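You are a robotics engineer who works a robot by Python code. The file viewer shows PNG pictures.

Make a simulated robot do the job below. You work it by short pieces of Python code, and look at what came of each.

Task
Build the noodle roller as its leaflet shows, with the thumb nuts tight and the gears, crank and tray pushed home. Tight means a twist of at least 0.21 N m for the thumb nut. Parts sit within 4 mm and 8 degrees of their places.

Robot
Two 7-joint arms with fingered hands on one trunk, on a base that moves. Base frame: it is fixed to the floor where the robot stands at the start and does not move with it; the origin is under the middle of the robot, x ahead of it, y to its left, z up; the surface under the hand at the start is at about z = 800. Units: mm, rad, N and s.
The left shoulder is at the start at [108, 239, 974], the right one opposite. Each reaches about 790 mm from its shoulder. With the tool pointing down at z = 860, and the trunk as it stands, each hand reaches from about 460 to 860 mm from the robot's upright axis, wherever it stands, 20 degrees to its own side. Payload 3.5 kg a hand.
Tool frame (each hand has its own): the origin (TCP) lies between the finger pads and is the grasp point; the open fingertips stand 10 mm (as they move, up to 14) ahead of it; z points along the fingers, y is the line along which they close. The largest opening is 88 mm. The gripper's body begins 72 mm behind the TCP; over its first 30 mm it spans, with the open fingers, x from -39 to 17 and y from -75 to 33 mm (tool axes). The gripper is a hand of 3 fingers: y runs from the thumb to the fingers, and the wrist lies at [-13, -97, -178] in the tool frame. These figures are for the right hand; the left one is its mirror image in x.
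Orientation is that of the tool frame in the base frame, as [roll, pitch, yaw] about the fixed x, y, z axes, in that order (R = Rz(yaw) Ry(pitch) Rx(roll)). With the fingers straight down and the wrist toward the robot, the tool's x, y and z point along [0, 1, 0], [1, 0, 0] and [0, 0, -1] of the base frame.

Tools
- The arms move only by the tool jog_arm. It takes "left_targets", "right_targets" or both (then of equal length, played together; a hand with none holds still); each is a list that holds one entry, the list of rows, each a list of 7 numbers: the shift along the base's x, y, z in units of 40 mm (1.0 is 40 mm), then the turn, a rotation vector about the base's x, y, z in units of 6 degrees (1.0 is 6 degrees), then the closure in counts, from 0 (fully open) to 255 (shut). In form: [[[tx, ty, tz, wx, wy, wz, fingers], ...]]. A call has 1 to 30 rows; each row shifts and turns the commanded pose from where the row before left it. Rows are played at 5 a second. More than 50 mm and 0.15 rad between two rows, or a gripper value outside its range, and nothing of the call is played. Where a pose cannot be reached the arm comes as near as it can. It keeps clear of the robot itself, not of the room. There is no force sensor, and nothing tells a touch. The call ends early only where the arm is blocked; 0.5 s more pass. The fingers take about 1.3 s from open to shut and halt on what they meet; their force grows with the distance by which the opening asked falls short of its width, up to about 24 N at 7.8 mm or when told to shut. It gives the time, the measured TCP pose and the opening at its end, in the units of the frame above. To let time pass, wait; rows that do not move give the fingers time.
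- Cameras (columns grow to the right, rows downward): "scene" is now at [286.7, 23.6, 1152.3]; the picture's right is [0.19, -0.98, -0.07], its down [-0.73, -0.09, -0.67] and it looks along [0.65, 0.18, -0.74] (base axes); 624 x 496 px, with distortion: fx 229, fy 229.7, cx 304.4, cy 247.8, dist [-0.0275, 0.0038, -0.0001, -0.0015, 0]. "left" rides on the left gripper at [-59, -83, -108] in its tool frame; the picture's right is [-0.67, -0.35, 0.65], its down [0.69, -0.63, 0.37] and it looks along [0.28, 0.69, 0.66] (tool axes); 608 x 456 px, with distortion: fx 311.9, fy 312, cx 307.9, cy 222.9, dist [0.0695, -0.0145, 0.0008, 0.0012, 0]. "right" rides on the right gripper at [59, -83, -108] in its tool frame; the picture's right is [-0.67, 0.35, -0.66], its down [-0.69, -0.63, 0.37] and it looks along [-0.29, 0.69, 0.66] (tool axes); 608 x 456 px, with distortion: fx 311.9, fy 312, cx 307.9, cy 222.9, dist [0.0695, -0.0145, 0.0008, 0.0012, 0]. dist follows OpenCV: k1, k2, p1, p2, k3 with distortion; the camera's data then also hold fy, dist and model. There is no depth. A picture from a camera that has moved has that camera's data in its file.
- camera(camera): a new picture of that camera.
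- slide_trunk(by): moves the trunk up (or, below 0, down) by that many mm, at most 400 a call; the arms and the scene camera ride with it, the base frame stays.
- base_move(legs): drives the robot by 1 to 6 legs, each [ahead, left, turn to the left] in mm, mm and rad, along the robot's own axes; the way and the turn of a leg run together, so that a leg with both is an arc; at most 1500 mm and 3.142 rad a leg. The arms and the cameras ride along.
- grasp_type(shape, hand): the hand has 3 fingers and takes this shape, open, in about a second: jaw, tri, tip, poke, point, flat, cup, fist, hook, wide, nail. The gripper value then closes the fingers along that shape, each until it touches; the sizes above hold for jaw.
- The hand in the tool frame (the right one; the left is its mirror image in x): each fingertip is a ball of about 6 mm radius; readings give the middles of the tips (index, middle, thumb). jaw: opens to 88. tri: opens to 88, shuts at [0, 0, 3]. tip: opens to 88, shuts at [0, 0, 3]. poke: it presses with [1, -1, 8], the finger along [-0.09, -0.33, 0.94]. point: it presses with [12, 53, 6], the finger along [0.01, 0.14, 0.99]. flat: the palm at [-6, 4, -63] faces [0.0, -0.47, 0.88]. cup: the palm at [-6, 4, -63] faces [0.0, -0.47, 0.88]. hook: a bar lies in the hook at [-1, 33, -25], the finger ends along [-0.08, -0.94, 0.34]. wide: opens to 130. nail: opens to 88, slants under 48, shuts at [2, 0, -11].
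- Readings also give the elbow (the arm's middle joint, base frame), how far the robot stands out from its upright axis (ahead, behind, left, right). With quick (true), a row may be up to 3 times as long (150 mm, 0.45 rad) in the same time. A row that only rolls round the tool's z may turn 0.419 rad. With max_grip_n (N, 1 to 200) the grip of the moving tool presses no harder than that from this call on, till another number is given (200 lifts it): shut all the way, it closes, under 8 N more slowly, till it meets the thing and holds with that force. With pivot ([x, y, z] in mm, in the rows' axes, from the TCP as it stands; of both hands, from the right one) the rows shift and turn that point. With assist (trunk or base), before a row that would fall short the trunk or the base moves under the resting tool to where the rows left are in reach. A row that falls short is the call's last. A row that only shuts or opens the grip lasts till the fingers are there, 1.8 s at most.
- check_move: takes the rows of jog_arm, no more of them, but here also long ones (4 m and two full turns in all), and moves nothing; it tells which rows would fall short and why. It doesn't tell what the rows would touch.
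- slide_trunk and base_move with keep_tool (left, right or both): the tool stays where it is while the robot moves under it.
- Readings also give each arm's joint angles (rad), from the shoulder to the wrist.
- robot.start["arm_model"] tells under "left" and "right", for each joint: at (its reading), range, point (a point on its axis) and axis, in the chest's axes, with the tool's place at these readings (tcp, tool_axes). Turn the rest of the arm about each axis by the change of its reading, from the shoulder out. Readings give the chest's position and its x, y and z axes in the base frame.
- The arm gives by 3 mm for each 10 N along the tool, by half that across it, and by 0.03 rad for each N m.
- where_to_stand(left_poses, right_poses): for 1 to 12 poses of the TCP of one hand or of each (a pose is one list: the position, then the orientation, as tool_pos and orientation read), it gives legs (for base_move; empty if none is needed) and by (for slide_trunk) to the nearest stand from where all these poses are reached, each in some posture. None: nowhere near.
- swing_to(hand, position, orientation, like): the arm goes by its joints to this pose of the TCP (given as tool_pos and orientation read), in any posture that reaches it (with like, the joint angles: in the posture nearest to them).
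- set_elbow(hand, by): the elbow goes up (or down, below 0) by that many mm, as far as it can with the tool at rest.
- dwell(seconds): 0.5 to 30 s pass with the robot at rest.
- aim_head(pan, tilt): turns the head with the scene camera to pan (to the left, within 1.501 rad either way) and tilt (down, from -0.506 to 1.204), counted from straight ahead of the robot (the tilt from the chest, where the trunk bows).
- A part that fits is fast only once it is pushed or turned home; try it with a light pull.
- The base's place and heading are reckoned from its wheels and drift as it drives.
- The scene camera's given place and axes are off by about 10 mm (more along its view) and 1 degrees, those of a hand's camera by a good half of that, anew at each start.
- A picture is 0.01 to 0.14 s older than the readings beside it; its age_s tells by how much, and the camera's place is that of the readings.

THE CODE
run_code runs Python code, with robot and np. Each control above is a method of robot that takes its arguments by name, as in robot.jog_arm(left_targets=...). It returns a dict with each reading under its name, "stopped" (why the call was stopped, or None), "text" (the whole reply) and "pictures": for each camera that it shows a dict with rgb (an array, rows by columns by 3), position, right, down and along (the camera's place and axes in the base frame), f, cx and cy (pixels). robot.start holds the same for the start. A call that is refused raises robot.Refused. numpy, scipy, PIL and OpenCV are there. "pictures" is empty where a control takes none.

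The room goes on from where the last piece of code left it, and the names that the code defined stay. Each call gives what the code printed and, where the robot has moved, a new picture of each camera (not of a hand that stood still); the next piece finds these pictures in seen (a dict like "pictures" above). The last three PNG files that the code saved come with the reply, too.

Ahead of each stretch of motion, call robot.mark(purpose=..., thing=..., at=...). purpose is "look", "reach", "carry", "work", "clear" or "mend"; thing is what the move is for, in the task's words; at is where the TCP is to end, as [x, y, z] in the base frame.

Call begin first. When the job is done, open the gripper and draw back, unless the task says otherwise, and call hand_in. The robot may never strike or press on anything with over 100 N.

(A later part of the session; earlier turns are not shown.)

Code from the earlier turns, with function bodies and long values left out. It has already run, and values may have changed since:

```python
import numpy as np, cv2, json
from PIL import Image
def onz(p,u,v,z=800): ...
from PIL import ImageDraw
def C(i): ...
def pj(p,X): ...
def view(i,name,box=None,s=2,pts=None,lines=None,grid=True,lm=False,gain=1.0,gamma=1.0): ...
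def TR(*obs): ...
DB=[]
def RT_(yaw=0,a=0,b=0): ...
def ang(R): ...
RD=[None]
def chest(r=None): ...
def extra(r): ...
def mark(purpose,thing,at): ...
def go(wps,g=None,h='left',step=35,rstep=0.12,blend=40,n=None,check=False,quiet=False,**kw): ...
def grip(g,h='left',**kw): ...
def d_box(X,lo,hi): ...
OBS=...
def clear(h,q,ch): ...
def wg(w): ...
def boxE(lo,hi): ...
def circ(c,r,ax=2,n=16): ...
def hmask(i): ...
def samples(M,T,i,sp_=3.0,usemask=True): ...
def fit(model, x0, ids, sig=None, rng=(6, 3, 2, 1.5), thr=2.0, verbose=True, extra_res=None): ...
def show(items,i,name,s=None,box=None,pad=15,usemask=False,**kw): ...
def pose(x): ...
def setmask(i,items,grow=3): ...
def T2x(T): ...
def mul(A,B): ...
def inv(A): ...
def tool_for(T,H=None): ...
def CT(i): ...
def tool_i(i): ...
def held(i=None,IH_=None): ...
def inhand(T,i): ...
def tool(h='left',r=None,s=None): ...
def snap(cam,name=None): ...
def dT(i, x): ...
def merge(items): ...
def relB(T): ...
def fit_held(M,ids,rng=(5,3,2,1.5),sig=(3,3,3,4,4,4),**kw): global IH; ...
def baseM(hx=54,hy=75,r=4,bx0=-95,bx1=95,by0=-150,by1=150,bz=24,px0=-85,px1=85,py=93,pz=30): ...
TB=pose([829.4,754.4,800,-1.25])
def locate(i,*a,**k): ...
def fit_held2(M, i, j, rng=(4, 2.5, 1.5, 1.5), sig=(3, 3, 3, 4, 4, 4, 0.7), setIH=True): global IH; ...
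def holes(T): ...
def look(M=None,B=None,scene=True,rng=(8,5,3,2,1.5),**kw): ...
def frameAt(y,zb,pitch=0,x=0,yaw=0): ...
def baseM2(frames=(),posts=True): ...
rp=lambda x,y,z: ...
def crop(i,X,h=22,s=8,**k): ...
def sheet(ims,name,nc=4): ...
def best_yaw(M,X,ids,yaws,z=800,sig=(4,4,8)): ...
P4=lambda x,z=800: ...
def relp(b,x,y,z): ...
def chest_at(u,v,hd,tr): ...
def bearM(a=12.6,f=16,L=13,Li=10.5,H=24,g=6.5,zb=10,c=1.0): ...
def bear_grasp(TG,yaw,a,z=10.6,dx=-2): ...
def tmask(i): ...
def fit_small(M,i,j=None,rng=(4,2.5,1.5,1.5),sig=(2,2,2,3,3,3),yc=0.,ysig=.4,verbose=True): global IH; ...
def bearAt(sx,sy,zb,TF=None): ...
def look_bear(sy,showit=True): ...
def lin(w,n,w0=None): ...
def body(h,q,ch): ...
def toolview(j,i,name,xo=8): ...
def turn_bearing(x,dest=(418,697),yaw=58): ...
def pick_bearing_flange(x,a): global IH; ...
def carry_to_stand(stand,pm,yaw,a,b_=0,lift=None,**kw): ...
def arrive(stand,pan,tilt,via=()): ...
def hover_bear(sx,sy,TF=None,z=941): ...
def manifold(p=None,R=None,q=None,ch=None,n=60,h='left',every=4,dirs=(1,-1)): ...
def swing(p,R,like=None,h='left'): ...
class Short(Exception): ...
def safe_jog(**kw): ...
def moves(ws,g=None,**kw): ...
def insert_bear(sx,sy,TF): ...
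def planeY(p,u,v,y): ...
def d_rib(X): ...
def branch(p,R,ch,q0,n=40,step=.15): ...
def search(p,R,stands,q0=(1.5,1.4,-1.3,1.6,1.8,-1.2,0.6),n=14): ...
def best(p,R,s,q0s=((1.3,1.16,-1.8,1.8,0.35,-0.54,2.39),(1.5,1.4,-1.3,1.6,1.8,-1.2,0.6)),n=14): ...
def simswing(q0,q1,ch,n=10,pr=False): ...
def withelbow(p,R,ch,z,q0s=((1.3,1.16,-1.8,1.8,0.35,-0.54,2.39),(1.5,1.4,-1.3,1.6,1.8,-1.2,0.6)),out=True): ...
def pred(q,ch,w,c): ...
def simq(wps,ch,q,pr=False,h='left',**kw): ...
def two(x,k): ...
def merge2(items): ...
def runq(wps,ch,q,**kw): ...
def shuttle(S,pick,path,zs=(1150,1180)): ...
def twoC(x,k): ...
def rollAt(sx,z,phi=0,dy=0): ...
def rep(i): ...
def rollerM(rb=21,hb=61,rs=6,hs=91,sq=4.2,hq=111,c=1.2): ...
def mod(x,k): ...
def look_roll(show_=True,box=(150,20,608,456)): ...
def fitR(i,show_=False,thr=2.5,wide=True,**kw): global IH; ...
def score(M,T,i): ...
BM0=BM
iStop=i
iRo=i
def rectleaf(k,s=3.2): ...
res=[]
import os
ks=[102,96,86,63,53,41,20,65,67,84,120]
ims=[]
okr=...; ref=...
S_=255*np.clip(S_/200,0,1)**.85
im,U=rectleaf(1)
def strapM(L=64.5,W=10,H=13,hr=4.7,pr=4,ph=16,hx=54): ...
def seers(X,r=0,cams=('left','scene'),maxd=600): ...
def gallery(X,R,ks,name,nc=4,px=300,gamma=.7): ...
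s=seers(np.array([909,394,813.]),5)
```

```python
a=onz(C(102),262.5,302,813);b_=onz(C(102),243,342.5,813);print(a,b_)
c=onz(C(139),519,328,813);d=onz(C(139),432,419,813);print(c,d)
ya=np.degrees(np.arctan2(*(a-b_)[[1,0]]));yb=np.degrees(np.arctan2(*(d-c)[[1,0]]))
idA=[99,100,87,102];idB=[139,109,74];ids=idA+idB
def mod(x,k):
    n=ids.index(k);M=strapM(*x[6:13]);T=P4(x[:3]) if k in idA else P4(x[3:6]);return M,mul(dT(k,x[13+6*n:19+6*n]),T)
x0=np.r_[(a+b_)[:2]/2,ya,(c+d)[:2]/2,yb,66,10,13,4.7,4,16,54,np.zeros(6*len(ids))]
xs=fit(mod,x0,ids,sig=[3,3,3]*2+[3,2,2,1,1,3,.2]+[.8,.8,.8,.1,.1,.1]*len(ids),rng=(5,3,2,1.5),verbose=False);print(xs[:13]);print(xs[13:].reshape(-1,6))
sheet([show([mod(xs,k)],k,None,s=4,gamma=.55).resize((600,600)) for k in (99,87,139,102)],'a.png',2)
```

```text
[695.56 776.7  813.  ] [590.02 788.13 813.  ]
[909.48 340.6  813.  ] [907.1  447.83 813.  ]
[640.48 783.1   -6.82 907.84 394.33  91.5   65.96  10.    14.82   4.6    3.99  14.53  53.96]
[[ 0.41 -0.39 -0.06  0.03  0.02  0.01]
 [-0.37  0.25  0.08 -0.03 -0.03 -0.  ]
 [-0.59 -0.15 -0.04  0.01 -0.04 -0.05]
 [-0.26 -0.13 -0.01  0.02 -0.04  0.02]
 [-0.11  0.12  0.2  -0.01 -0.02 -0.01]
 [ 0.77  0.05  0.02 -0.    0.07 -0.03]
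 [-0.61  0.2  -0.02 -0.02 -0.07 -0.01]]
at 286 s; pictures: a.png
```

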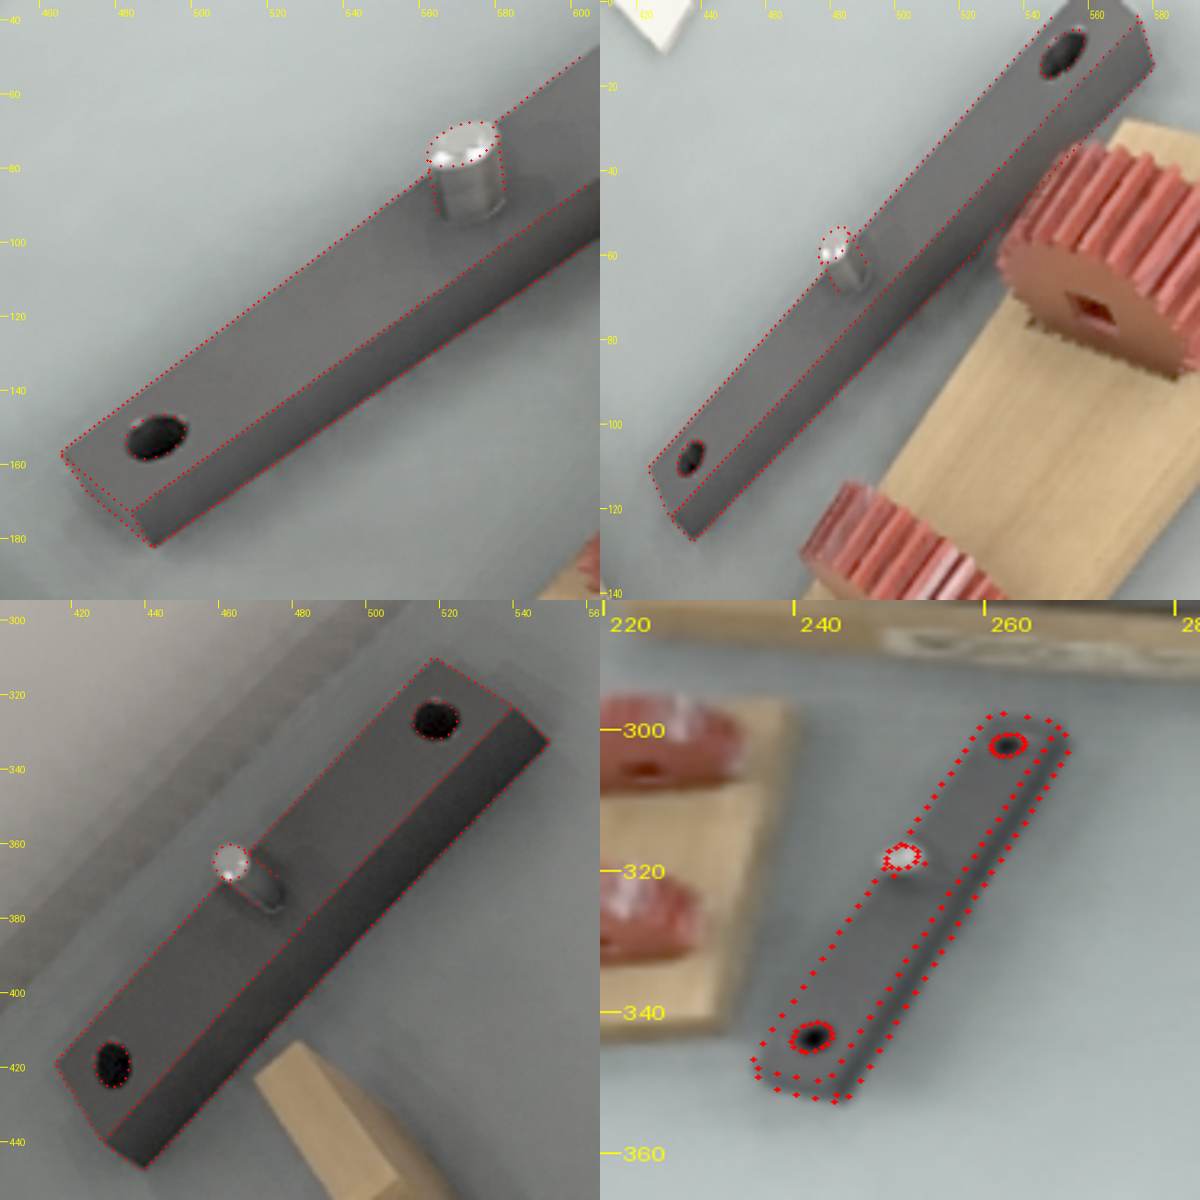

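```python
SM=strapM(66,10,14.9,4.6,4,14.5,54);xS1=xs[:3];xS2=xs[3:6]
s=seers(np.array([635,870,825.]),5);print([(a[0],a[1]) for a in s[:16]]);gallery(np.array([635,870,825.]),75,[a[1] for a in s[:9]],'a.png',3,400)
ch=chest();q0=np.array(RD[0]['left_joint angles'])
pkS=(np.array([640.5,783,814.]),RT_(-97,0));plS=(np.array([831,829.4,946.]),RT_(-91,0))
for S in [(170,547,-24.5,-290),(170,547,-24.5,-200),(175,590,-16,-290),(175,590,-16,-200)]:
    c2=chest_at(*S);print(S)
    for nm,w in (('pick',pkS),('place',plS),('up',(plS[0]+[0,0,60],plS[1]))):
        o=[a for a in branch(*w,c2,(0.9,1.3,-.55,1.4,2.4,-1.7,-.6),14,.15) if a[2]>.15]
        if o: a=max(o,key=lambda a:a[2]);print('   ',nm,a[0],a[1].round(),'%.2f'%a[2],clear('left',a[0],c2),'ez',round(min(b[1][2] for b in o)),round(max(b[1][2] for b in o)))
        else: print('   ',nm,'none')
```

```text
[(np.float64(1.04), 87), (np.float64(1.24), 78), (np.float64(1.26), 82), (np.float64(1.38), 95), (np.float64(2.58), 53), (np.float64(2.58), 55), (np.float64(2.58), 57), (np.float64(2.58), 59), (np.float64(2.58), 61), (np.float64(2.58), 63), (np.float64(2.59), 96), (np.float64(2.59), 102), (np.float64(2.62), 86)]
(170, 547, -24.5, -290)
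    pick [-0.04  0.73  0.23  1.62  1.97 -1.87 -0.8 ] [384. 938. 990.] 0.89 {'leaf': 168, 'wall': 270, 'sill': 281, 'table': 47, 'guard': 57, 'rib': 200, 'asm': 62} ez 941 1198
    place [ 0.76  0.96  0.13  0.67  2.06 -2.17 -0.85] [ 563.  875. 1115.] 0.64 {'leaf': 179, 'wall': 90, 'sill': 122, 'table': 179, 'guard': 128, 'rib': 315, 'asm': 11} ez 1100 1165
    up [ 0.79  1.07  0.    0.76  2.27 -2.23 -0.7 ] [ 563.  892. 1142.] 0.59 {'leaf': 197, 'wall': 90, 'sill': 122, 'table': 239, 'guard': 158, 'rib': 344, 'asm': 71} ez 1118 1195
(170, 547, -24.5, -200)
    pick [-0.18  1.11  0.28  1.89  2.23 -1.62 -0.72] [ 406. 1003.  992.] 0.62 {'leaf': 168, 'wall': 270, 'sill': 281, 'table': 47, 'guard': 72, 'rib': 200, 'asm': 62} ez 896 1167
    place [ 0.74  1.12  0.22  0.98  2.4  -2.42 -0.43] [ 573.  902. 1036.] 0.44 {'leaf': 162, 'wall': 90, 'sill': 122, 'table': 179, 'guard': 64, 'rib': 315, 'asm': 11} ez 1023 1105
    up [ 0.85  1.24  0.1   0.96  2.58 -2.48 -0.32] [ 579.  908. 1077.] 0.28 {'leaf': 168, 'wall': 90, 'sill': 122, 'table': 220, 'guard': 93, 'rib': 331, 'asm': 71} ez 1064 1113
(175, 590, -16, -290)
    pick [ 0.21  0.62  0.02  1.59  1.86 -1.9  -0.7 ] [389. 956. 973.] 0.93 {'leaf': 168, 'wall': 270, 'sill': 281, 'table': 47, 'guard': 62, 'rib': 200, 'asm': 62} ez 933 1197
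    place [ 1.05  0.58  0.59  0.57  1.41 -2.31 -0.86] [ 566.  860. 1116.] 0.54 {'leaf': 172, 'wall': 90, 'sill': 122, 'table': 179, 'guard': 127, 'rib': 305, 'asm': 11} ez 1116 1172
    up [ 1.04  0.86 -0.19  0.68  2.15 -2.13 -0.71] [ 560.  913. 1150.] 0.65 {'leaf': 228, 'wall': 90, 'sill': 122, 'table': 239, 'guard': 172, 'rib': 358, 'asm': 71} ez 1131 1196
(175, 590, -16, -200)
    pick [ 0.23  0.94  0.01  1.9   2.1  -1.79 -0.48] [ 420. 1018.  940.] 0.62 {'leaf': 168, 'wall': 270, 'sill': 281, 'table': 47, 'guard': 72, 'rib': 200, 'asm': 62} ez 860 1170
    place [ 1.01  0.96 -0.07  0.98  2.29 -2.27 -0.45] [ 571.  937. 1040.] 0.57 {'leaf': 209, 'wall': 90, 'sill': 122, 'table': 179, 'guard': 85, 'rib': 346, 'asm': 11} ez 1017 1117
    up [ 1.13  1.02 -0.11  0.96  2.43 -2.4  -0.3 ] [ 580.  936. 1074.] 0.43 {'leaf': 210, 'wall': 90, 'sill': 122, 'table': 217, 'guard': 105, 'rib': 351, 'asm': 71} ez 1057 1137
at 286 s; pictures: a.png
```

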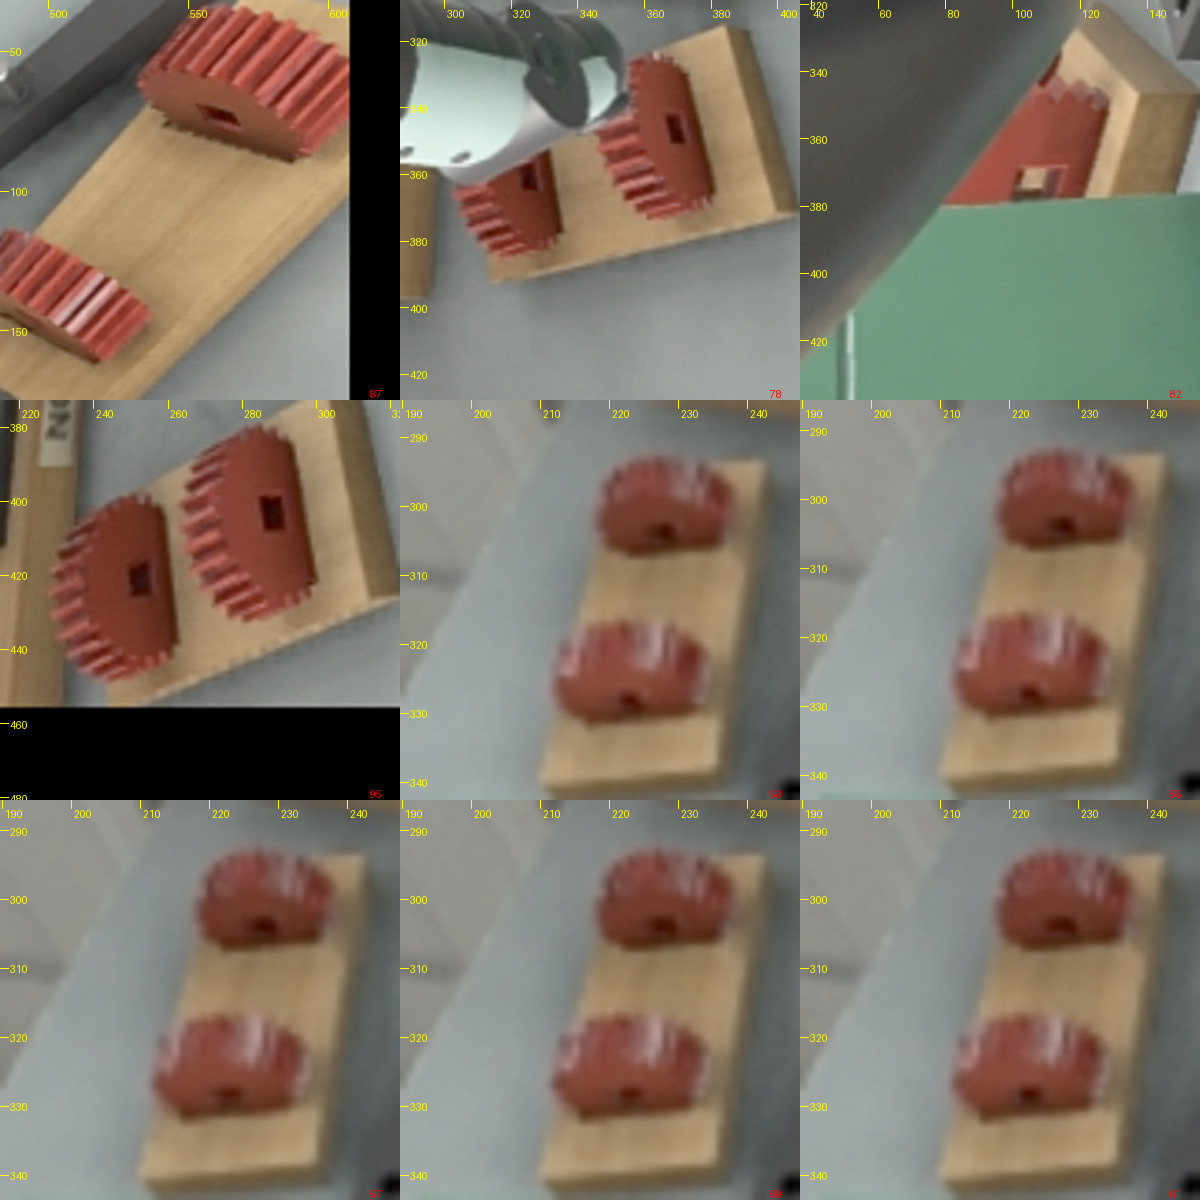

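```python
print('hole near gear front',TR((78,369,346),(95,288,403),(53,223,328)),'far gear front',TR((78,325,361),(95,252,421),(53,227.5,303.5)))
print('board corners',TR((78,385,315.5),(53,235.5,337.5)),TR((78,399,371),(95,314,427),(53,210.5,339)),TR((78,312,392),(95,245,457)))
wS1=(np.array([xS1[0],xS1[1],813.8]),RT_(xS1[2]-90,0));hS1=(wS1[0]+[0,0,60],wS1[1])
for z in (1060,1100,1140):
    a=withelbow(*hS1,ch,z,q0s=((0.9,1.3,-.55,1.4,2.4,-1.7,-.6),));print(a);print(simswing(q0,a[0],ch,pr=z==1100))
    qb=simq([wS1],ch,a[0]);qc=simq([(wS1[0]+[10,0,100],wS1[1]),(np.array([740,815,1000.]),RT_(-93)),(plS[0]+[0,0,55],plS[1]),plS],ch,qb)
print('jog');qb=simq([(np.array([690,770,980.]),RT_(-45,0,-15)),hS1,wS1],ch,q0,pr=True);qc=simq([(wS1[0]+[10,0,100],wS1[1]),(np.array([740,815,1000.]),RT_(-93)),(plS[0]+[0,0,55],plS[1]),plS],ch,qb)
```

```text
hole near gear front (array([605.01, 848.01, 824.78]), [array([0.4, 0.6]), array([-0.1, -0.7]), array([-0. , -0.1])]) far gear front (array([666.79, 863.04, 826.08]), [array([0.2, 0.1]), array([-0.2,  0.1]), array([ 0., -0.])])
board corners (array([591.12, 815.85, 813.46]), [array([-0.9,  0.2]), array([0. , 0.5])]) (array([580.66, 871.08, 811.93]), [array([-0.5,  1.4]), array([-0.8, -0.8]), array([0.1, 0.7])]) (array([711.43, 899.02, 800.37]), [array([0.1, 1. ]), array([-0.1, -1.1])])
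(array([-0.09,  1.02,  0.12,  1.74,  2.14, -1.65, -0.76]), array([ 399.94,  989.48, 1058.41]), np.float64(0.7251950145893864), 67)
{'leaf': 51, 'wall': 205, 'sill': 176, 'table': 76, 'guard': 65, 'rib': 132, 'asm': -6}
  err 0.0 margin 0.74 j5 {'table': 47, 'asm': 62} end [-0.06  0.9   0.06  1.61  2.02 -1.62 -0.89] elb [ 394.  968. 1026.]
  err 0.0 margin 0.41 j5 {'table': 54, 'asm': 11} end [ 0.76  1.06 -0.18  0.67  2.27 -2.   -0.94] elb [ 561.  889. 1132.]
(array([-0.1 ,  1.18, -0.02,  1.74,  2.19, -1.44, -0.87]), array([ 411.37, 1005.74, 1097.16]), np.float64(0.6693886062196577), 67)
   [768. 750. 988.] [  1.   5. -43.] [ 508.  972. 1227.] {'leaf': 61, 'wall': 216, 'sill': 184, 'table': 184, 'guard': 88, 'rib': 132, 'asm': 48}
   [765. 772. 956.] [  2.  19. -33.] [ 509.  971. 1212.] {'leaf': 67, 'wall': 209, 'sill': 179, 'table': 159, 'guard': 94, 'rib': 140, 'asm': 19}
   [753. 791. 926.] [ -4.  30. -19.] [ 507.  972. 1197.] {'leaf': 64, 'wall': 209, 'sill': 184, 'table': 140, 'guard': 101, 'rib': 148, 'asm': -3}
   [735. 804. 900.] [-16.  36.  -1.] [ 503.  974. 1182.] {'leaf': 66, 'wall': 215, 'sill': 198, 'table': 125, 'guard': 104, 'rib': 155, 'asm': 0}
   [713. 811. 880.] [-32.  34.  17.] [ 497.  976. 1167.] {'leaf': 72, 'wall': 228, 'sill': 218, 'table': 101, 'guard': 85, 'rib': 165, 'asm': 13}
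   [690. 813. 864.] [-47.  27.  30.] [ 488.  980. 1152.] {'leaf': 84, 'wall': 244, 'sill': 240, 'table': 82, 'guard': 67, 'rib': 177, 'asm': 29}
   [669. 810. 854.] [-58.  15.  35.] [ 477.  984. 1138.] {'leaf': 100, 'wall': 262, 'sill': 250, 'table': 71, 'guard': 56, 'rib': 194, 'asm': 47}
   [653. 803. 849.] [-68.   5.  33.] [ 464.  989. 1126.] {'leaf': 121, 'wall': 277, 'sill': 254, 'table': 68, 'guard': 53, 'rib': 199, 'asm': 62}
   [641. 795. 850.] [-79.  -3.  25.] [ 448.  994. 1114.] {'leaf': 146, 'wall': 273, 'sill': 255, 'table': 74, 'guard': 59, 'rib': 194, 'asm': 64}
   [637. 787. 858.] [-89.  -5.  13.] [ 431. 1000. 1105.] {'leaf': 150, 'wall': 270, 'sill': 263, 'table': 87, 'guard': 66, 'rib': 195, 'asm': 65}
   [640. 783. 874.] [-97.   0.   0.] [ 411. 1006. 1097.] {'leaf': 148, 'wall': 270, 'sill': 271, 'table': 107, 'guard': 79, 'rib': 204, 'asm': 67}
{'leaf': 61, 'wall': 209, 'sill': 179, 'table': 68, 'guard': 53, 'rib': 132, 'asm': -3}
  err 0.1 margin 0.68 j5 {'table': 47, 'asm': 62} end [-0.06  1.05 -0.1   1.61  2.09 -1.42 -0.98] elb [ 408.  987. 1060.]
  err 0.0 margin 0.35 j5 {'table': 54, 'asm': 11} end [ 0.78  1.1  -0.32  0.67  2.36 -1.94 -0.98] elb [ 560.  894. 1140.]
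(array([-0.07,  1.37, -0.21,  1.74,  2.3 , -1.2 , -1.01]), array([ 429.34, 1014.15, 1144.5 ]), np.float64(0.5662000773907248), 67)
{'leaf': 61, 'wall': 211, 'sill': 183, 'table': 63, 'guard': 42, 'rib': 132, 'asm': -1}
  err 0.0 margin 0.58 j5 {'table': 47, 'asm': 62} end [-0.01  1.22 -0.3   1.62  2.2  -1.2  -1.1 ] elb [ 428.  999. 1101.]
  err 0.0 margin 0.27 j5 {'table': 54, 'asm': 11} end [ 0.8   1.14 -0.47  0.67  2.46 -1.87 -1.02] elb [ 561.  898. 1148.]
jog
     [765. 751. 988.] [ 0.83  1.61 -1.44  2.23  0.12 -1.56  2.54] [ 505.  974. 1232.] {'leaf': 60, 'wall': 218, 'sill': 186, 'table': 186, 'guard': 88, 'rib': 134, 'asm': 49}
     [745. 756. 986.] [ 0.86  1.78 -1.49  2.27 -0.07 -1.15  2.41] [ 476.  991. 1270.] {'leaf': 69, 'wall': 230, 'sill': 200, 'table': 200, 'guard': 103, 'rib': 157, 'asm': 56}
     [725. 761. 984.] [ 0.86  1.91 -1.5   2.26 -0.27 -0.72  2.32] [ 450. 1000. 1298.] {'leaf': 95, 'wall': 242, 'sill': 213, 'table': 214, 'guard': 99, 'rib': 185, 'asm': 63}
     [704. 766. 981.] [ 0.86  1.98 -1.49  2.2  -0.59 -0.31  2.37] [ 433. 1003. 1314.] {'leaf': 125, 'wall': 252, 'sill': 225, 'table': 214, 'guard': 101, 'rib': 238, 'asm': 70}
     [687. 771. 971.] [ 1.95  2.03 -2.54  2.08 -0.41  0.09  1.78] [ 419. 1012. 1296.] {'leaf': 144, 'wall': 262, 'sill': 235, 'table': 204, 'guard': 102, 'rib': 235, 'asm': 70}
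     [674. 774. 945.] [ 1.87  1.92 -2.55  1.98 -0.07  0.31  1.21] [ 447.  998. 1304.] {'leaf': 145, 'wall': 272, 'sill': 245, 'table': 179, 'guard': 87, 'rib': 226, 'asm': 65}
     [661. 778. 918.] [ 1.78  1.79 -2.54  1.89 -0.07  0.48  0.98] [ 479.  979. 1306.] {'leaf': 147, 'wall': 283, 'sill': 258, 'table': 152, 'guard': 78, 'rib': 217, 'asm': 68}
     [648. 781. 891.] [ 1.7   1.66 -2.53  1.81 -0.14  0.61  0.83] [ 509.  957. 1301.] {'leaf': 147, 'wall': 279, 'sill': 272, 'table': 124, 'guard': 77, 'rib': 209, 'asm': 72}
     [641. 783. 851.] [ 1.53  1.53 -2.46  1.72 -0.11  0.66  0.68] [ 536.  937. 1279.] {'leaf': 155, 'wall': 271, 'sill': 274, 'table': 84, 'guard': 73, 'rib': 202, 'asm': 65}
  err 0.1 margin 0.02 j3 {'leaf': 60, 'table': 47, 'asm': 49} end [ 1.36  1.45 -2.35  1.63 -0.01  0.64  0.57] elb [ 548.  928. 1250.]
  err 0.0 margin 0.02 j3 {'table': 54, 'asm': 11} end [ 1.43  1.22 -2.34  0.67 -0.3   1.54  0.67] elb [ 588.  867. 1236.]
at 286 s; pictures: none, as the robot has not moved
```

```python
OBS['gears']=lambda X:d_box(X,[595,825,800],[695,890,851])
a=withelbow(*hS1,ch,1070,q0s=((0.9,1.3,-.55,1.4,2.4,-1.7,-.6),));qS=a[0]
for via in [(np.array([700,770,1010.]),RT_(-25,0,-25)),(np.array([690,775,1010.]),RT_(-40,0,-25)),(np.array([680,775,1020.]),RT_(-20,0,-15))]:
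    qa=simq([via],ch,q0);print(simswing(qa,qS,ch,pr=True))
```

```text
err 0.0 margin 0.17 j4 {'leaf': 57, 'asm': 50} end [ 0.85  2.05 -1.47  2.34 -0.34 -0.58  2.42] elb [ 417. 1004. 1328.]
   [ 700.  770. 1010.] [-25.   0. -25.] [ 417. 1004. 1328.] {'leaf': 110, 'wall': 263, 'sill': 237, 'table': 241, 'guard': 117, 'rib': 243, 'asm': 97, 'gears': 195}
   [ 730.  770. 1002.] [-25.  10. -25.] [ 440. 1000. 1310.] {'leaf': 99, 'wall': 237, 'sill': 210, 'table': 232, 'guard': 113, 'rib': 193, 'asm': 77, 'gears': 190}
   [751. 773. 989.] [-26.  19. -22.] [ 459.  997. 1287.] {'leaf': 97, 'wall': 217, 'sill': 189, 'table': 214, 'guard': 114, 'rib': 189, 'asm': 56, 'gears': 178}
   [762. 778. 972.] [-28.  26. -15.] [ 472.  995. 1261.] {'leaf': 101, 'wall': 204, 'sill': 175, 'table': 198, 'guard': 114, 'rib': 189, 'asm': 35, 'gears': 164}
   [761. 784. 950.] [-34.  31.  -5.] [ 479.  993. 1233.] {'leaf': 107, 'wall': 199, 'sill': 170, 'table': 178, 'guard': 111, 'rib': 190, 'asm': 12, 'gears': 150}
   [751. 788. 928.] [-44.  30.   7.] [ 481.  993. 1203.] {'leaf': 109, 'wall': 203, 'sill': 177, 'table': 154, 'guard': 103, 'rib': 193, 'asm': -7, 'gears': 128}
   [732. 791. 906.] [-55.  25.  18.] [ 477.  992. 1174.] {'leaf': 113, 'wall': 216, 'sill': 194, 'table': 130, 'guard': 93, 'rib': 200, 'asm': 1, 'gears': 106}
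   [708. 790. 888.] [-65.  16.  23.] [ 466.  993. 1144.] {'leaf': 125, 'wall': 235, 'sill': 217, 'table': 112, 'guard': 85, 'rib': 214, 'asm': 20, 'gears': 87}
   [683. 787. 875.] [-75.   6.  21.] [ 450.  994. 1116.] {'leaf': 145, 'wall': 258, 'sill': 236, 'table': 101, 'guard': 80, 'rib': 203, 'asm': 43, 'gears': 77}
   [660. 784. 870.] [-86.  -0.  13.] [ 429.  994. 1091.] {'leaf': 154, 'wall': 266, 'sill': 250, 'table': 100, 'guard': 77, 'rib': 198, 'asm': 57, 'gears': 73}
   [640. 783. 874.] [-97.   0.   0.] [ 402.  994. 1068.] {'leaf': 148, 'wall': 270, 'sill': 271, 'table': 107, 'guard': 79, 'rib': 204, 'asm': 67, 'gears': 72}
{'leaf': 97, 'wall': 199, 'sill': 170, 'table': 100, 'guard': 77, 'rib': 189, 'asm': -7, 'gears': 72}
  err 0.0 margin 0.02 j7 {'leaf': 59, 'asm': 50} end [ 1.61  2.14 -2.21  2.2  -1.39 -0.19  2.98] elb [ 387. 1021. 1305.]
   [ 690.  775. 1010.] [-40.   0. -25.] [ 387. 1021. 1305.] {'leaf': 148, 'wall': 269, 'sill': 245, 'table': 241, 'guard': 114, 'rib': 247, 'asm': 101, 'gears': 194}
   [ 738.  761. 1035.] [-42.  12. -30.] [ 419. 1009. 1311.] {'leaf': 134, 'wall': 232, 'sill': 209, 'table': 250, 'guard': 129, 'rib': 231, 'asm': 103, 'gears': 204}
   [ 781.  748. 1049.] [-39.  23. -34.] [ 449.  997. 1306.] {'leaf': 121, 'wall': 199, 'sill': 175, 'table': 244, 'guard': 148, 'rib': 220, 'asm': 107, 'gears': 201}
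   [ 814.  741. 1050.] [-35.  32. -35.] [ 475.  987. 1289.] {'leaf': 118, 'wall': 171, 'sill': 145, 'table': 233, 'guard': 166, 'rib': 215, 'asm': 104, 'gears': 195}
   [ 833.  743. 1034.] [-32.  39. -30.] [ 494.  979. 1264.] {'leaf': 121, 'wall': 152, 'sill': 121, 'table': 217, 'guard': 175, 'rib': 211, 'asm': 82, 'gears': 185}
   [ 834.  752. 1001.] [-36.  43. -17.] [ 505.  974. 1232.] {'leaf': 115, 'wall': 144, 'sill': 110, 'table': 198, 'guard': 171, 'rib': 206, 'asm': 54, 'gears': 169}
   [815. 764. 959.] [-48.  41.   2.] [ 506.  973. 1196.] {'leaf': 107, 'wall': 153, 'sill': 120, 'table': 180, 'guard': 152, 'rib': 201, 'asm': 12, 'gears': 153}
   [777. 773. 916.] [-61.  31.  18.] [ 496.  975. 1159.] {'leaf': 111, 'wall': 179, 'sill': 154, 'table': 139, 'guard': 126, 'rib': 202, 'asm': -27, 'gears': 136}
   [729. 777. 884.] [-73.  16.  23.] [ 475.  980. 1124.] {'leaf': 129, 'wall': 219, 'sill': 202, 'table': 108, 'guard': 101, 'rib': 212, 'asm': 4, 'gears': 96}
   [681. 778. 869.] [-85.   3.  16.] [ 443.  987. 1092.] {'leaf': 156, 'wall': 255, 'sill': 234, 'table': 98, 'guard': 85, 'rib': 197, 'asm': 44, 'gears': 77}
   [640. 783. 874.] [-97.   0.   0.] [ 402.  994. 1068.] {'leaf': 148, 'wall': 270, 'sill': 271, 'table': 107, 'guard': 79, 'rib': 204, 'asm': 67, 'gears': 72}
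{'leaf': 107, 'wall': 144, 'sill': 110, 'table': 98, 'guard': 79, 'rib': 197, 'asm': -27, 'gears': 72}
  err 0.0 margin 0.10 j4 {'leaf': 52, 'asm': 51} end [ 0.89  2.12 -1.39  2.41  0.32 -0.56  1.91] elb [ 401. 1003. 1343.]
   [ 680.  775. 1020.] [-20.  -0. -15.] [ 401. 1003. 1343.] {'leaf': 107, 'wall': 274, 'sill': 249, 'table': 253, 'guard': 145, 'rib': 239, 'asm': 114, 'gears': 208}
   [ 701.  774. 1006.] [-25.   9. -13.] [ 428. 1000. 1326.] {'leaf': 94, 'wall': 254, 'sill': 226, 'table': 240, 'guard': 133, 'rib': 231, 'asm': 92, 'gears': 197}
   [716. 771. 991.] [-30.  17.  -8.] [ 450.  997. 1304.] {'leaf': 87, 'wall': 239, 'sill': 208, 'table': 223, 'guard': 125, 'rib': 211, 'asm': 70, 'gears': 185}
   [723. 768. 973.] [-37.  21.  -1.] [ 467.  995. 1277.] {'leaf': 85, 'wall': 230, 'sill': 197, 'table': 204, 'guard': 119, 'rib': 179, 'asm': 49, 'gears': 171}
   [724. 765. 955.] [-45.  23.   6.] [ 477.  993. 1247.] {'leaf': 87, 'wall': 227, 'sill': 194, 'table': 184, 'guard': 113, 'rib': 180, 'asm': 31, 'gears': 157}
   [718. 764. 936.] [-54.  21.  14.] [ 481.  993. 1216.] {'leaf': 93, 'wall': 230, 'sill': 198, 'table': 164, 'guard': 106, 'rib': 184, 'asm': 20, 'gears': 141}
   [706. 763. 918.] [-63.  16.  19.] [ 478.  993. 1184.] {'leaf': 104, 'wall': 238, 'sill': 209, 'table': 145, 'guard': 99, 'rib': 194, 'asm': 23, 'gears': 126}
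   [691. 764. 903.] [-72.  10.  20.] [ 469.  993. 1152.] {'leaf': 120, 'wall': 251, 'sill': 225, 'table': 129, 'guard': 92, 'rib': 191, 'asm': 36, 'gears': 112}
   [675. 767. 890.] [-80.   3.  17.] [ 452.  994. 1121.] {'leaf': 135, 'wall': 262, 'sill': 236, 'table': 118, 'guard': 87, 'rib': 187, 'asm': 52, 'gears': 100}
   [657. 773. 880.] [-89.  -0.  10.] [ 430.  994. 1093.] {'leaf': 143, 'wall': 265, 'sill': 249, 'table': 111, 'guard': 80, 'rib': 191, 'asm': 60, 'gears': 86}
   [640. 783. 874.] [-97.   0.   0.] [ 402.  994. 1068.] {'leaf': 148, 'wall': 270, 'sill': 271, 'table': 107, 'guard': 79, 'rib': 204, 'asm': 67, 'gears': 72}
{'leaf': 85, 'wall': 227, 'sill': 194, 'table': 107, 'guard': 79, 'rib': 179, 'asm': 20, 'gears': 72}
at 286 s; pictures: none, as the robot has not moved
```

```python
mark("reach","strap",wS1[0])
hS1=(wS1[0]+[-4,0,72],wS1[1]);qS=withelbow(*hS1,ch,1078,q0s=((0.9,1.3,-.55,1.4,2.4,-1.7,-.6),))[0]
go([(np.array([678,775,1012.]),RT_(-21,0,-13))],g=wg(40),step=36)
cl=simswing(np.array(RD[0]['left_joint angles']),qS,chest());print(cl);assert min(cl.values())>18
swing(*hS1,like=qS)
i=snap('left');iS1=i;x=fit(lambda x,k:(SM,P4(x)),xS1,[i],sig=[3,3,2],rng=(7,4,2,1.5));xS1i=x
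show([(SM,P4(x))],i,'a.png',box=(150,100,608,456),s=2.6,gamma=.6,usemask=True)
```

```text
left tcp [ 679.18  776.41 1011.5 ] ang [-21.14   0.11 -13.21] w 39.0 q [0.855, 2.131, -1.361, 2.405, 0.34, -0.525, 1.864] elb [ 405. 1003. 1342.] rob [170.36 547.16 -24.48] tr [-291.0, 164.0] t 287.6  
{'leaf': 88, 'wall': 234, 'sill': 201, 'table': 119, 'guard': 81, 'rib': 181, 'asm': 27, 'gears': 82}
left tcp [636.24 784.54 886.5 ] ang [-96.71   0.06  -0.21] w 39.0 q [-0.143, 1.138, 0.084, 1.794, 2.183, -1.522, -0.796] elb [ 398. 1003. 1090.] rob [170.36 547.16 -24.48] tr [-291.0, 164.0] t 290.2  
fit [640.55 782.31  -6.76] n [252] med 0.07 sd [0.07 0.04 0.05]
at 290 s; pictures: scene, left, a.png
```

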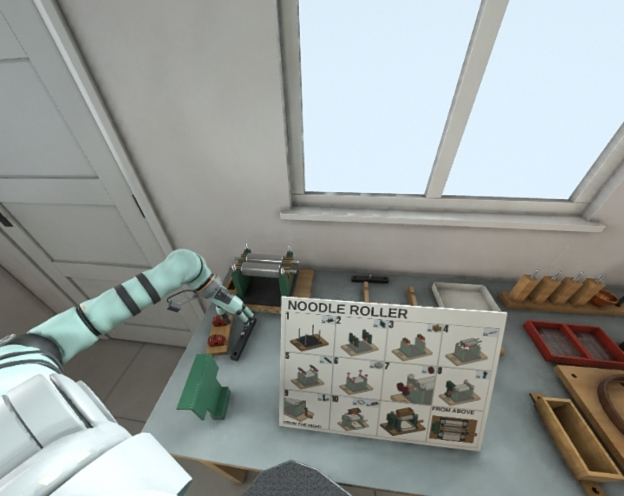

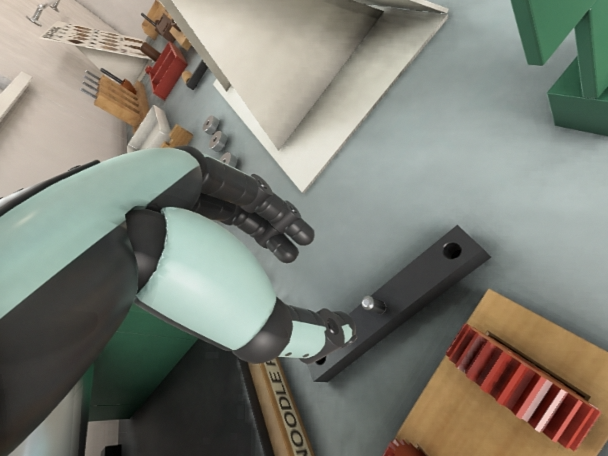

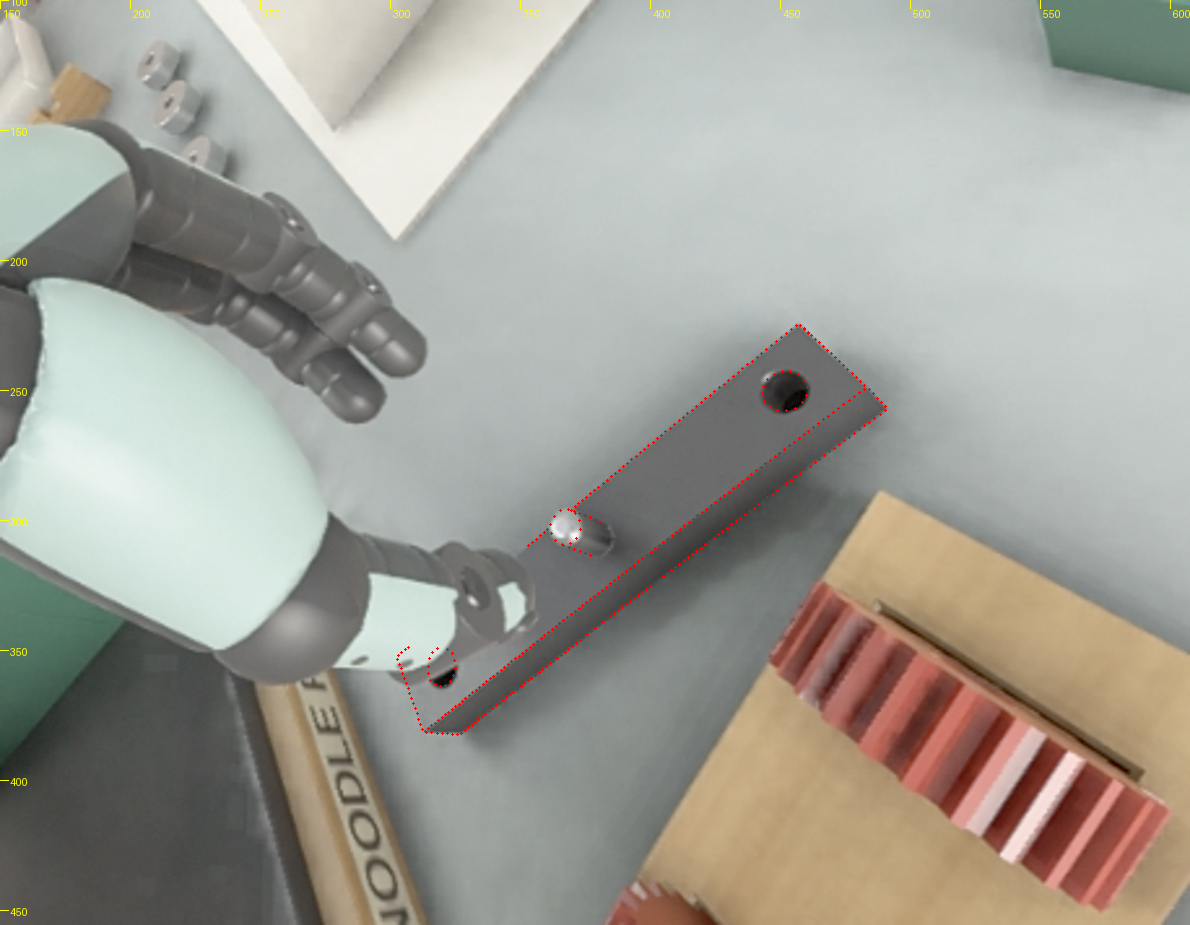

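```python
TS=P4(xS1i);R=RT_(xS1i[2]-90,0);w=(TS[0]+[0,0,13.3]-R[:,0]*.5+R[:,1]*1.2,R)
go([(w[0]+[0,0,32],R),(w[0]+[0,0,5],R),w],step=18,blend=8)
i=snap('left');iS1b=i;x=fit(lambda x,k:(SM,P4(x)),xS1i,[i],sig=[3,3,2],rng=(5,3,2,1.5));IH=inhand(P4(x),i);print(IH[0])
grip(255,max_grip_n=14);print(RD[0]['left_fingertips'])
def fitH(M,i,wide=True,thr=2.5,sig=(2,2,2,4,4,4),starts=((0,0),(1.7,0),(-1.7,0),(0,2),(0,-2)),rng=(6,4,2.5,1.5,1.2),mask=None):
    global IH
    ms=DB[i].pop('mask',None);T0=held(i);res=[]
    if mask is not None: DB[i]['mask']=mask
    for d in (starts if wide else [(0,0)]):
        x=fit(lambda x,k:(M,mul(T0,pose(x))),[0,0,0,d[0],d[1],0],[i],sig=sig,rng=rng,thr=thr,verbose=False);res.append((score(M,mul(T0,pose(x)),i),x))
    s,x=max(res,key=lambda a:a[0]);IH=mul(IH,pose(x));print('score',[round(a[0],2) for a in res],'dx',x,'IH',IH[0])
    if ms is not None: DB[i]['mask']=ms
    else: DB[i].pop('mask',None)
i=snap('left');fitH(SM,i);print(T2x(held(i)))
show([(SM,held(i))],i,'a.png',box=(180,100,520,420),s=3.2,gamma=.6,usemask=True)
```

```text
left tcp [637.85 778.49 812.8 ] ang [-97.17  -0.17  -0.03] w 39.0 q [-0.079, 0.979, -0.016, 1.639, 2.047, -1.508, -0.925] elb [ 401.  980. 1042.] rob [170.36 547.16 -24.48] tr [-291.0, 164.0] t 291.8  
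fit [639.67 781.53  -6.97] n [237] med 0.10 sd [0.05 0.04 0.05]
[ 0.97 -3.25 12.65]
left tcp [637.44 778.98 813.  ] ang [-97.17  -0.17  -0.03] w 16.7 q [-0.08, 0.981, -0.014, 1.641, 2.049, -1.508, -0.927] elb [ 401.  980. 1042.] rob [170.36 547.16 -24.48] tr [-291.0, 164.0] t 293.3  
[[-5.7, 12.1, 2.7], [8.6, 11.7, 2.9], [-0.2, -17.1, 2.0]]
score [5.5, 5.5, 5.5, 5.5, 5.5] dx [ 0.17  0.05 -0.85  0.5   0.08  0.2 ] IH [ 1.15 -3.3  13.49]
[639.53 782.07 799.38  -6.56   0.04   0.22]
at 293 s; pictures: scene, left, a.png
```

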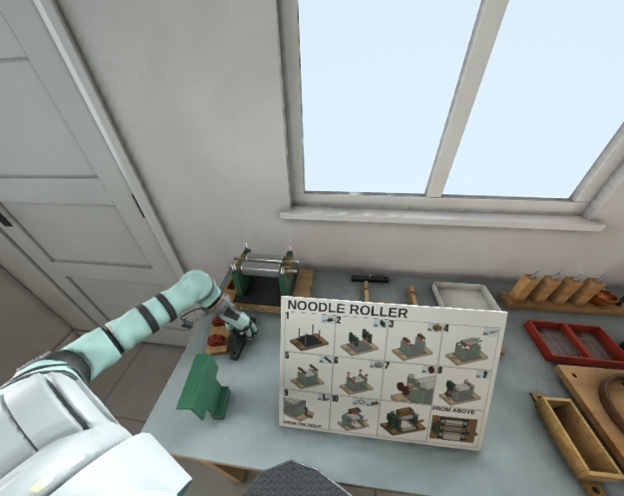

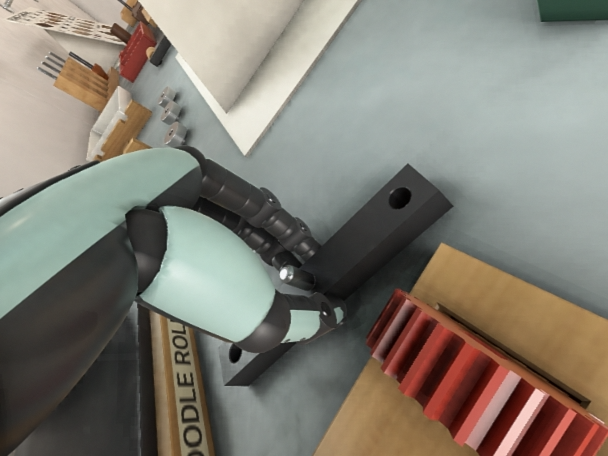

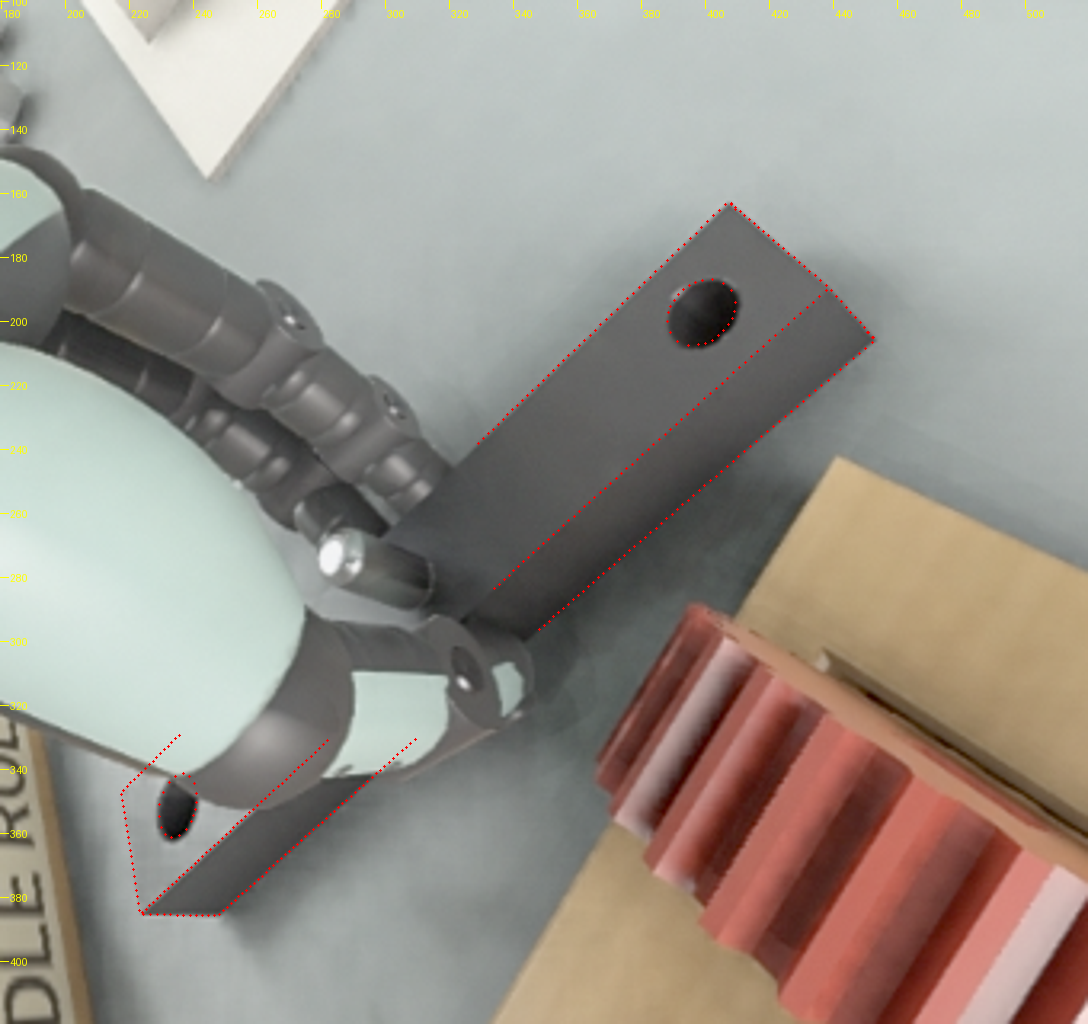

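```python
iS1c=i
def strapAt(sy,zb,tilt=0,dx=0,dy=0):
    T=mul(TB,pose([dx,75*sy+dy,zb-800,0,tilt,0]))
    if tool_for(T)[1][:,1]@[0,1,0]>0: T=mul(T,pose([0,0,0,180]))
    return T
w=tool_for(strapAt(1,980));p,R=tool();print(w[0],ang(w[1]))
mark("carry","strap",tool_for(strapAt(1,932))[0])
path=[(p+[0,0,30],R),(np.array([652,788,930.]),R),(np.array([690,805,1003.]),RT_(-95)),(w[0]+[-20,-3,8],w[1]),w]
simq(path,chest(),np.array(RD[0]['left_joint angles']))
go(path,step=30,blend=30)
BM=merge([(BM0,pose([0,0,0,0]))]+[(dict(E=[],occ=[([0,-60.6,0],[0,60.6,0],21.8),([0,-110,0],[0,110,0],6.3)]),pose([sx*22.2,0,124,0])) for sx in(1,-1)])
def look_strap(sy,show_=True,box=(170,90,520,440)):
    i=snap('left');fitH(SM,i);DB[i].pop('mask',None);setmask(i,[(SM,held(i))],3);locate(i,BM,rng=(5,3,2,1.5,1.5))
    T=mul(inv(TB),held(i));s=np.sign(T[1][0,0]);print('holes: front',T[0]-54*s*T[1][:,0]-[-54,75*sy,-800],'rear',T[0]+54*s*T[1][:,0]-[54,75*sy,-800],'roll %.1f'%np.degrees(T[1][1,2]),'d',DB[i]['d'][:3])
    if show_: show([(SM,held(i)),(BM,TB)],i,'a.png',box=box,s=3.2,gamma=.6)
    return i
i=look_strap(1)
```

```text
[829.8  826.18 993.51] [-91.78  -0.04  -0.26]
  err 0.0 margin 0.35 j5 {'table': 54, 'guard': 67, 'asm': 59, 'gears': 33} end [ 0.81  1.15 -0.27  0.75  2.42 -2.05 -0.83] elb [ 560.  901. 1155.]
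left tcp [830.74 830.13 994.8 ] ang [-91.79  -0.17   0.15] w 15.2 q [0.784, 1.166, -0.267, 0.775, 2.424, -2.047, -0.826] elb [ 559.  907. 1157.] rob [170.36 547.16 -24.59] tr [-291.0, 164.0] t 296.8  
score [5.05, 5.05, 5.05, 5.05, 5.05] dx [ 0.29 -0.9   0.3  -0.23 -0.69  0.69] IH [ 1.44 -2.4  13.19]
fit [ 1.55 -0.32 -0.89  0.09  0.14  0.02] n [826] med 0.34 sd [0.13 0.12 0.12 0.03 0.03 0.03]
holes: front [  1.79   3.38 980.29] rear [  1.79   2.8  981.25] roll -0.9 d [ 1.55 -0.32 -0.89]
at 297 s; pictures: scene, left, a.png
```

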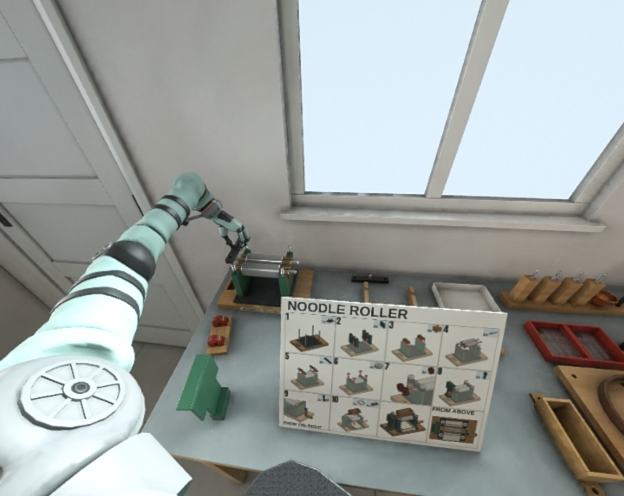

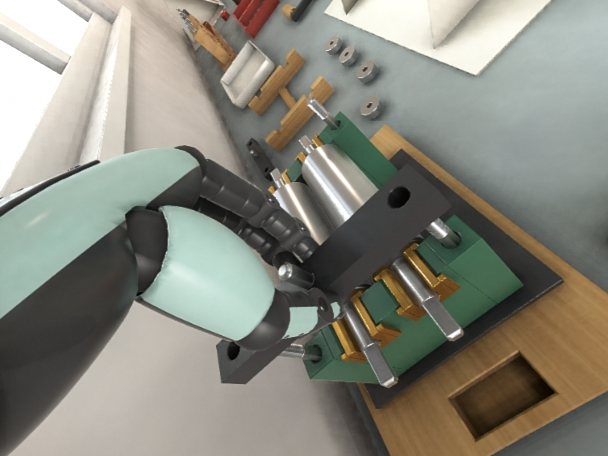

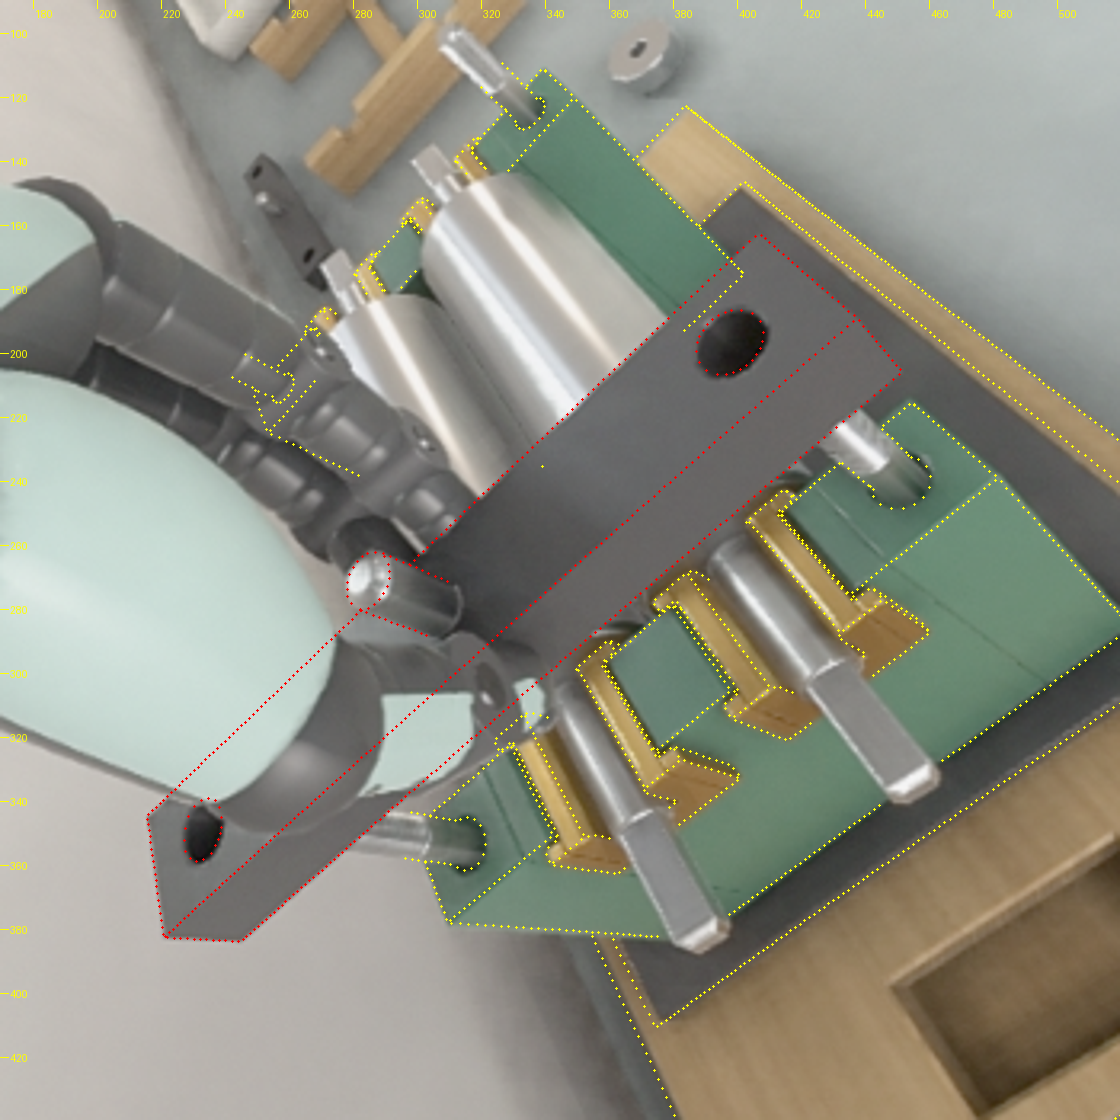

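```python
iS1d=i
def postM(r=4,zt=169,c=.8): return dict(E=circ([0,0,zt],r-c,2,12),cyl=[([0,0,136],[0,0,zt-c],r)])
POST={}
for sx,sy,ks in [(-1,1,[100,99,97,iRo,iStop]),(1,1,[100,99,97,iRo]),(-1,-1,[110,111,100,iRo,iStop,iS1d]),(1,-1,[110,111,112,122,iRo])]:
    ms={k:DB[k].pop('mask',None) for k in ks}
    for k in ks: DB[k]['mask']=tmask(k)
    ks2=[k for k in ks if len(samples(postM(),mul(TB,pose([54*sx,75*sy,0,0])),k))>10]
    x=fit(lambda x,k:(postM(x[2],x[3]),mul(TB,pose([x[0],x[1],0,0]))),[54*sx,75*sy,4,169],ks2,sig=[1,1,.3,2],rng=(3,2,1.5));POST[sx,sy]=x
    for k in ks:
        DB[k].pop('mask')
        if ms[k] is not None: DB[k]['mask']=ms[k]
sheet([show([(postM(*POST[s][2:]),mul(TB,pose([*POST[s][:2],0,0])))],k,None,s=6,gamma=.8).resize((400,400)) for s,k in [((-1,1),100),((-1,1),iRo),((1,1),100),((1,1),99),((-1,-1),111),((-1,-1),iRo),((1,-1),111),((1,-1),122)]],'a.png',4)
```

```text
fit [-53.93  74.43   3.76 167.45] n [30, 31, 42, 47, 42] med 0.30 sd [0.04 0.07 0.03 0.09]
fit [ 54.56  75.2    3.95 167.87] n [14, 49, 21, 27] med 0.27 sd [0.19 0.11 0.05 0.14]
fit [-53.46 -75.21   3.8  168.35] n [8, 29, 25, 57, 59, 32] med 0.34 sd [0.08 0.03 0.03 0.11]
fit [ 54.48 -75.27   3.89 166.91] n [28, 44, 45, 27, 38] med 0.28 sd [0.14 0.08 0.04 0.14]
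at 297 s; pictures: a.png
```

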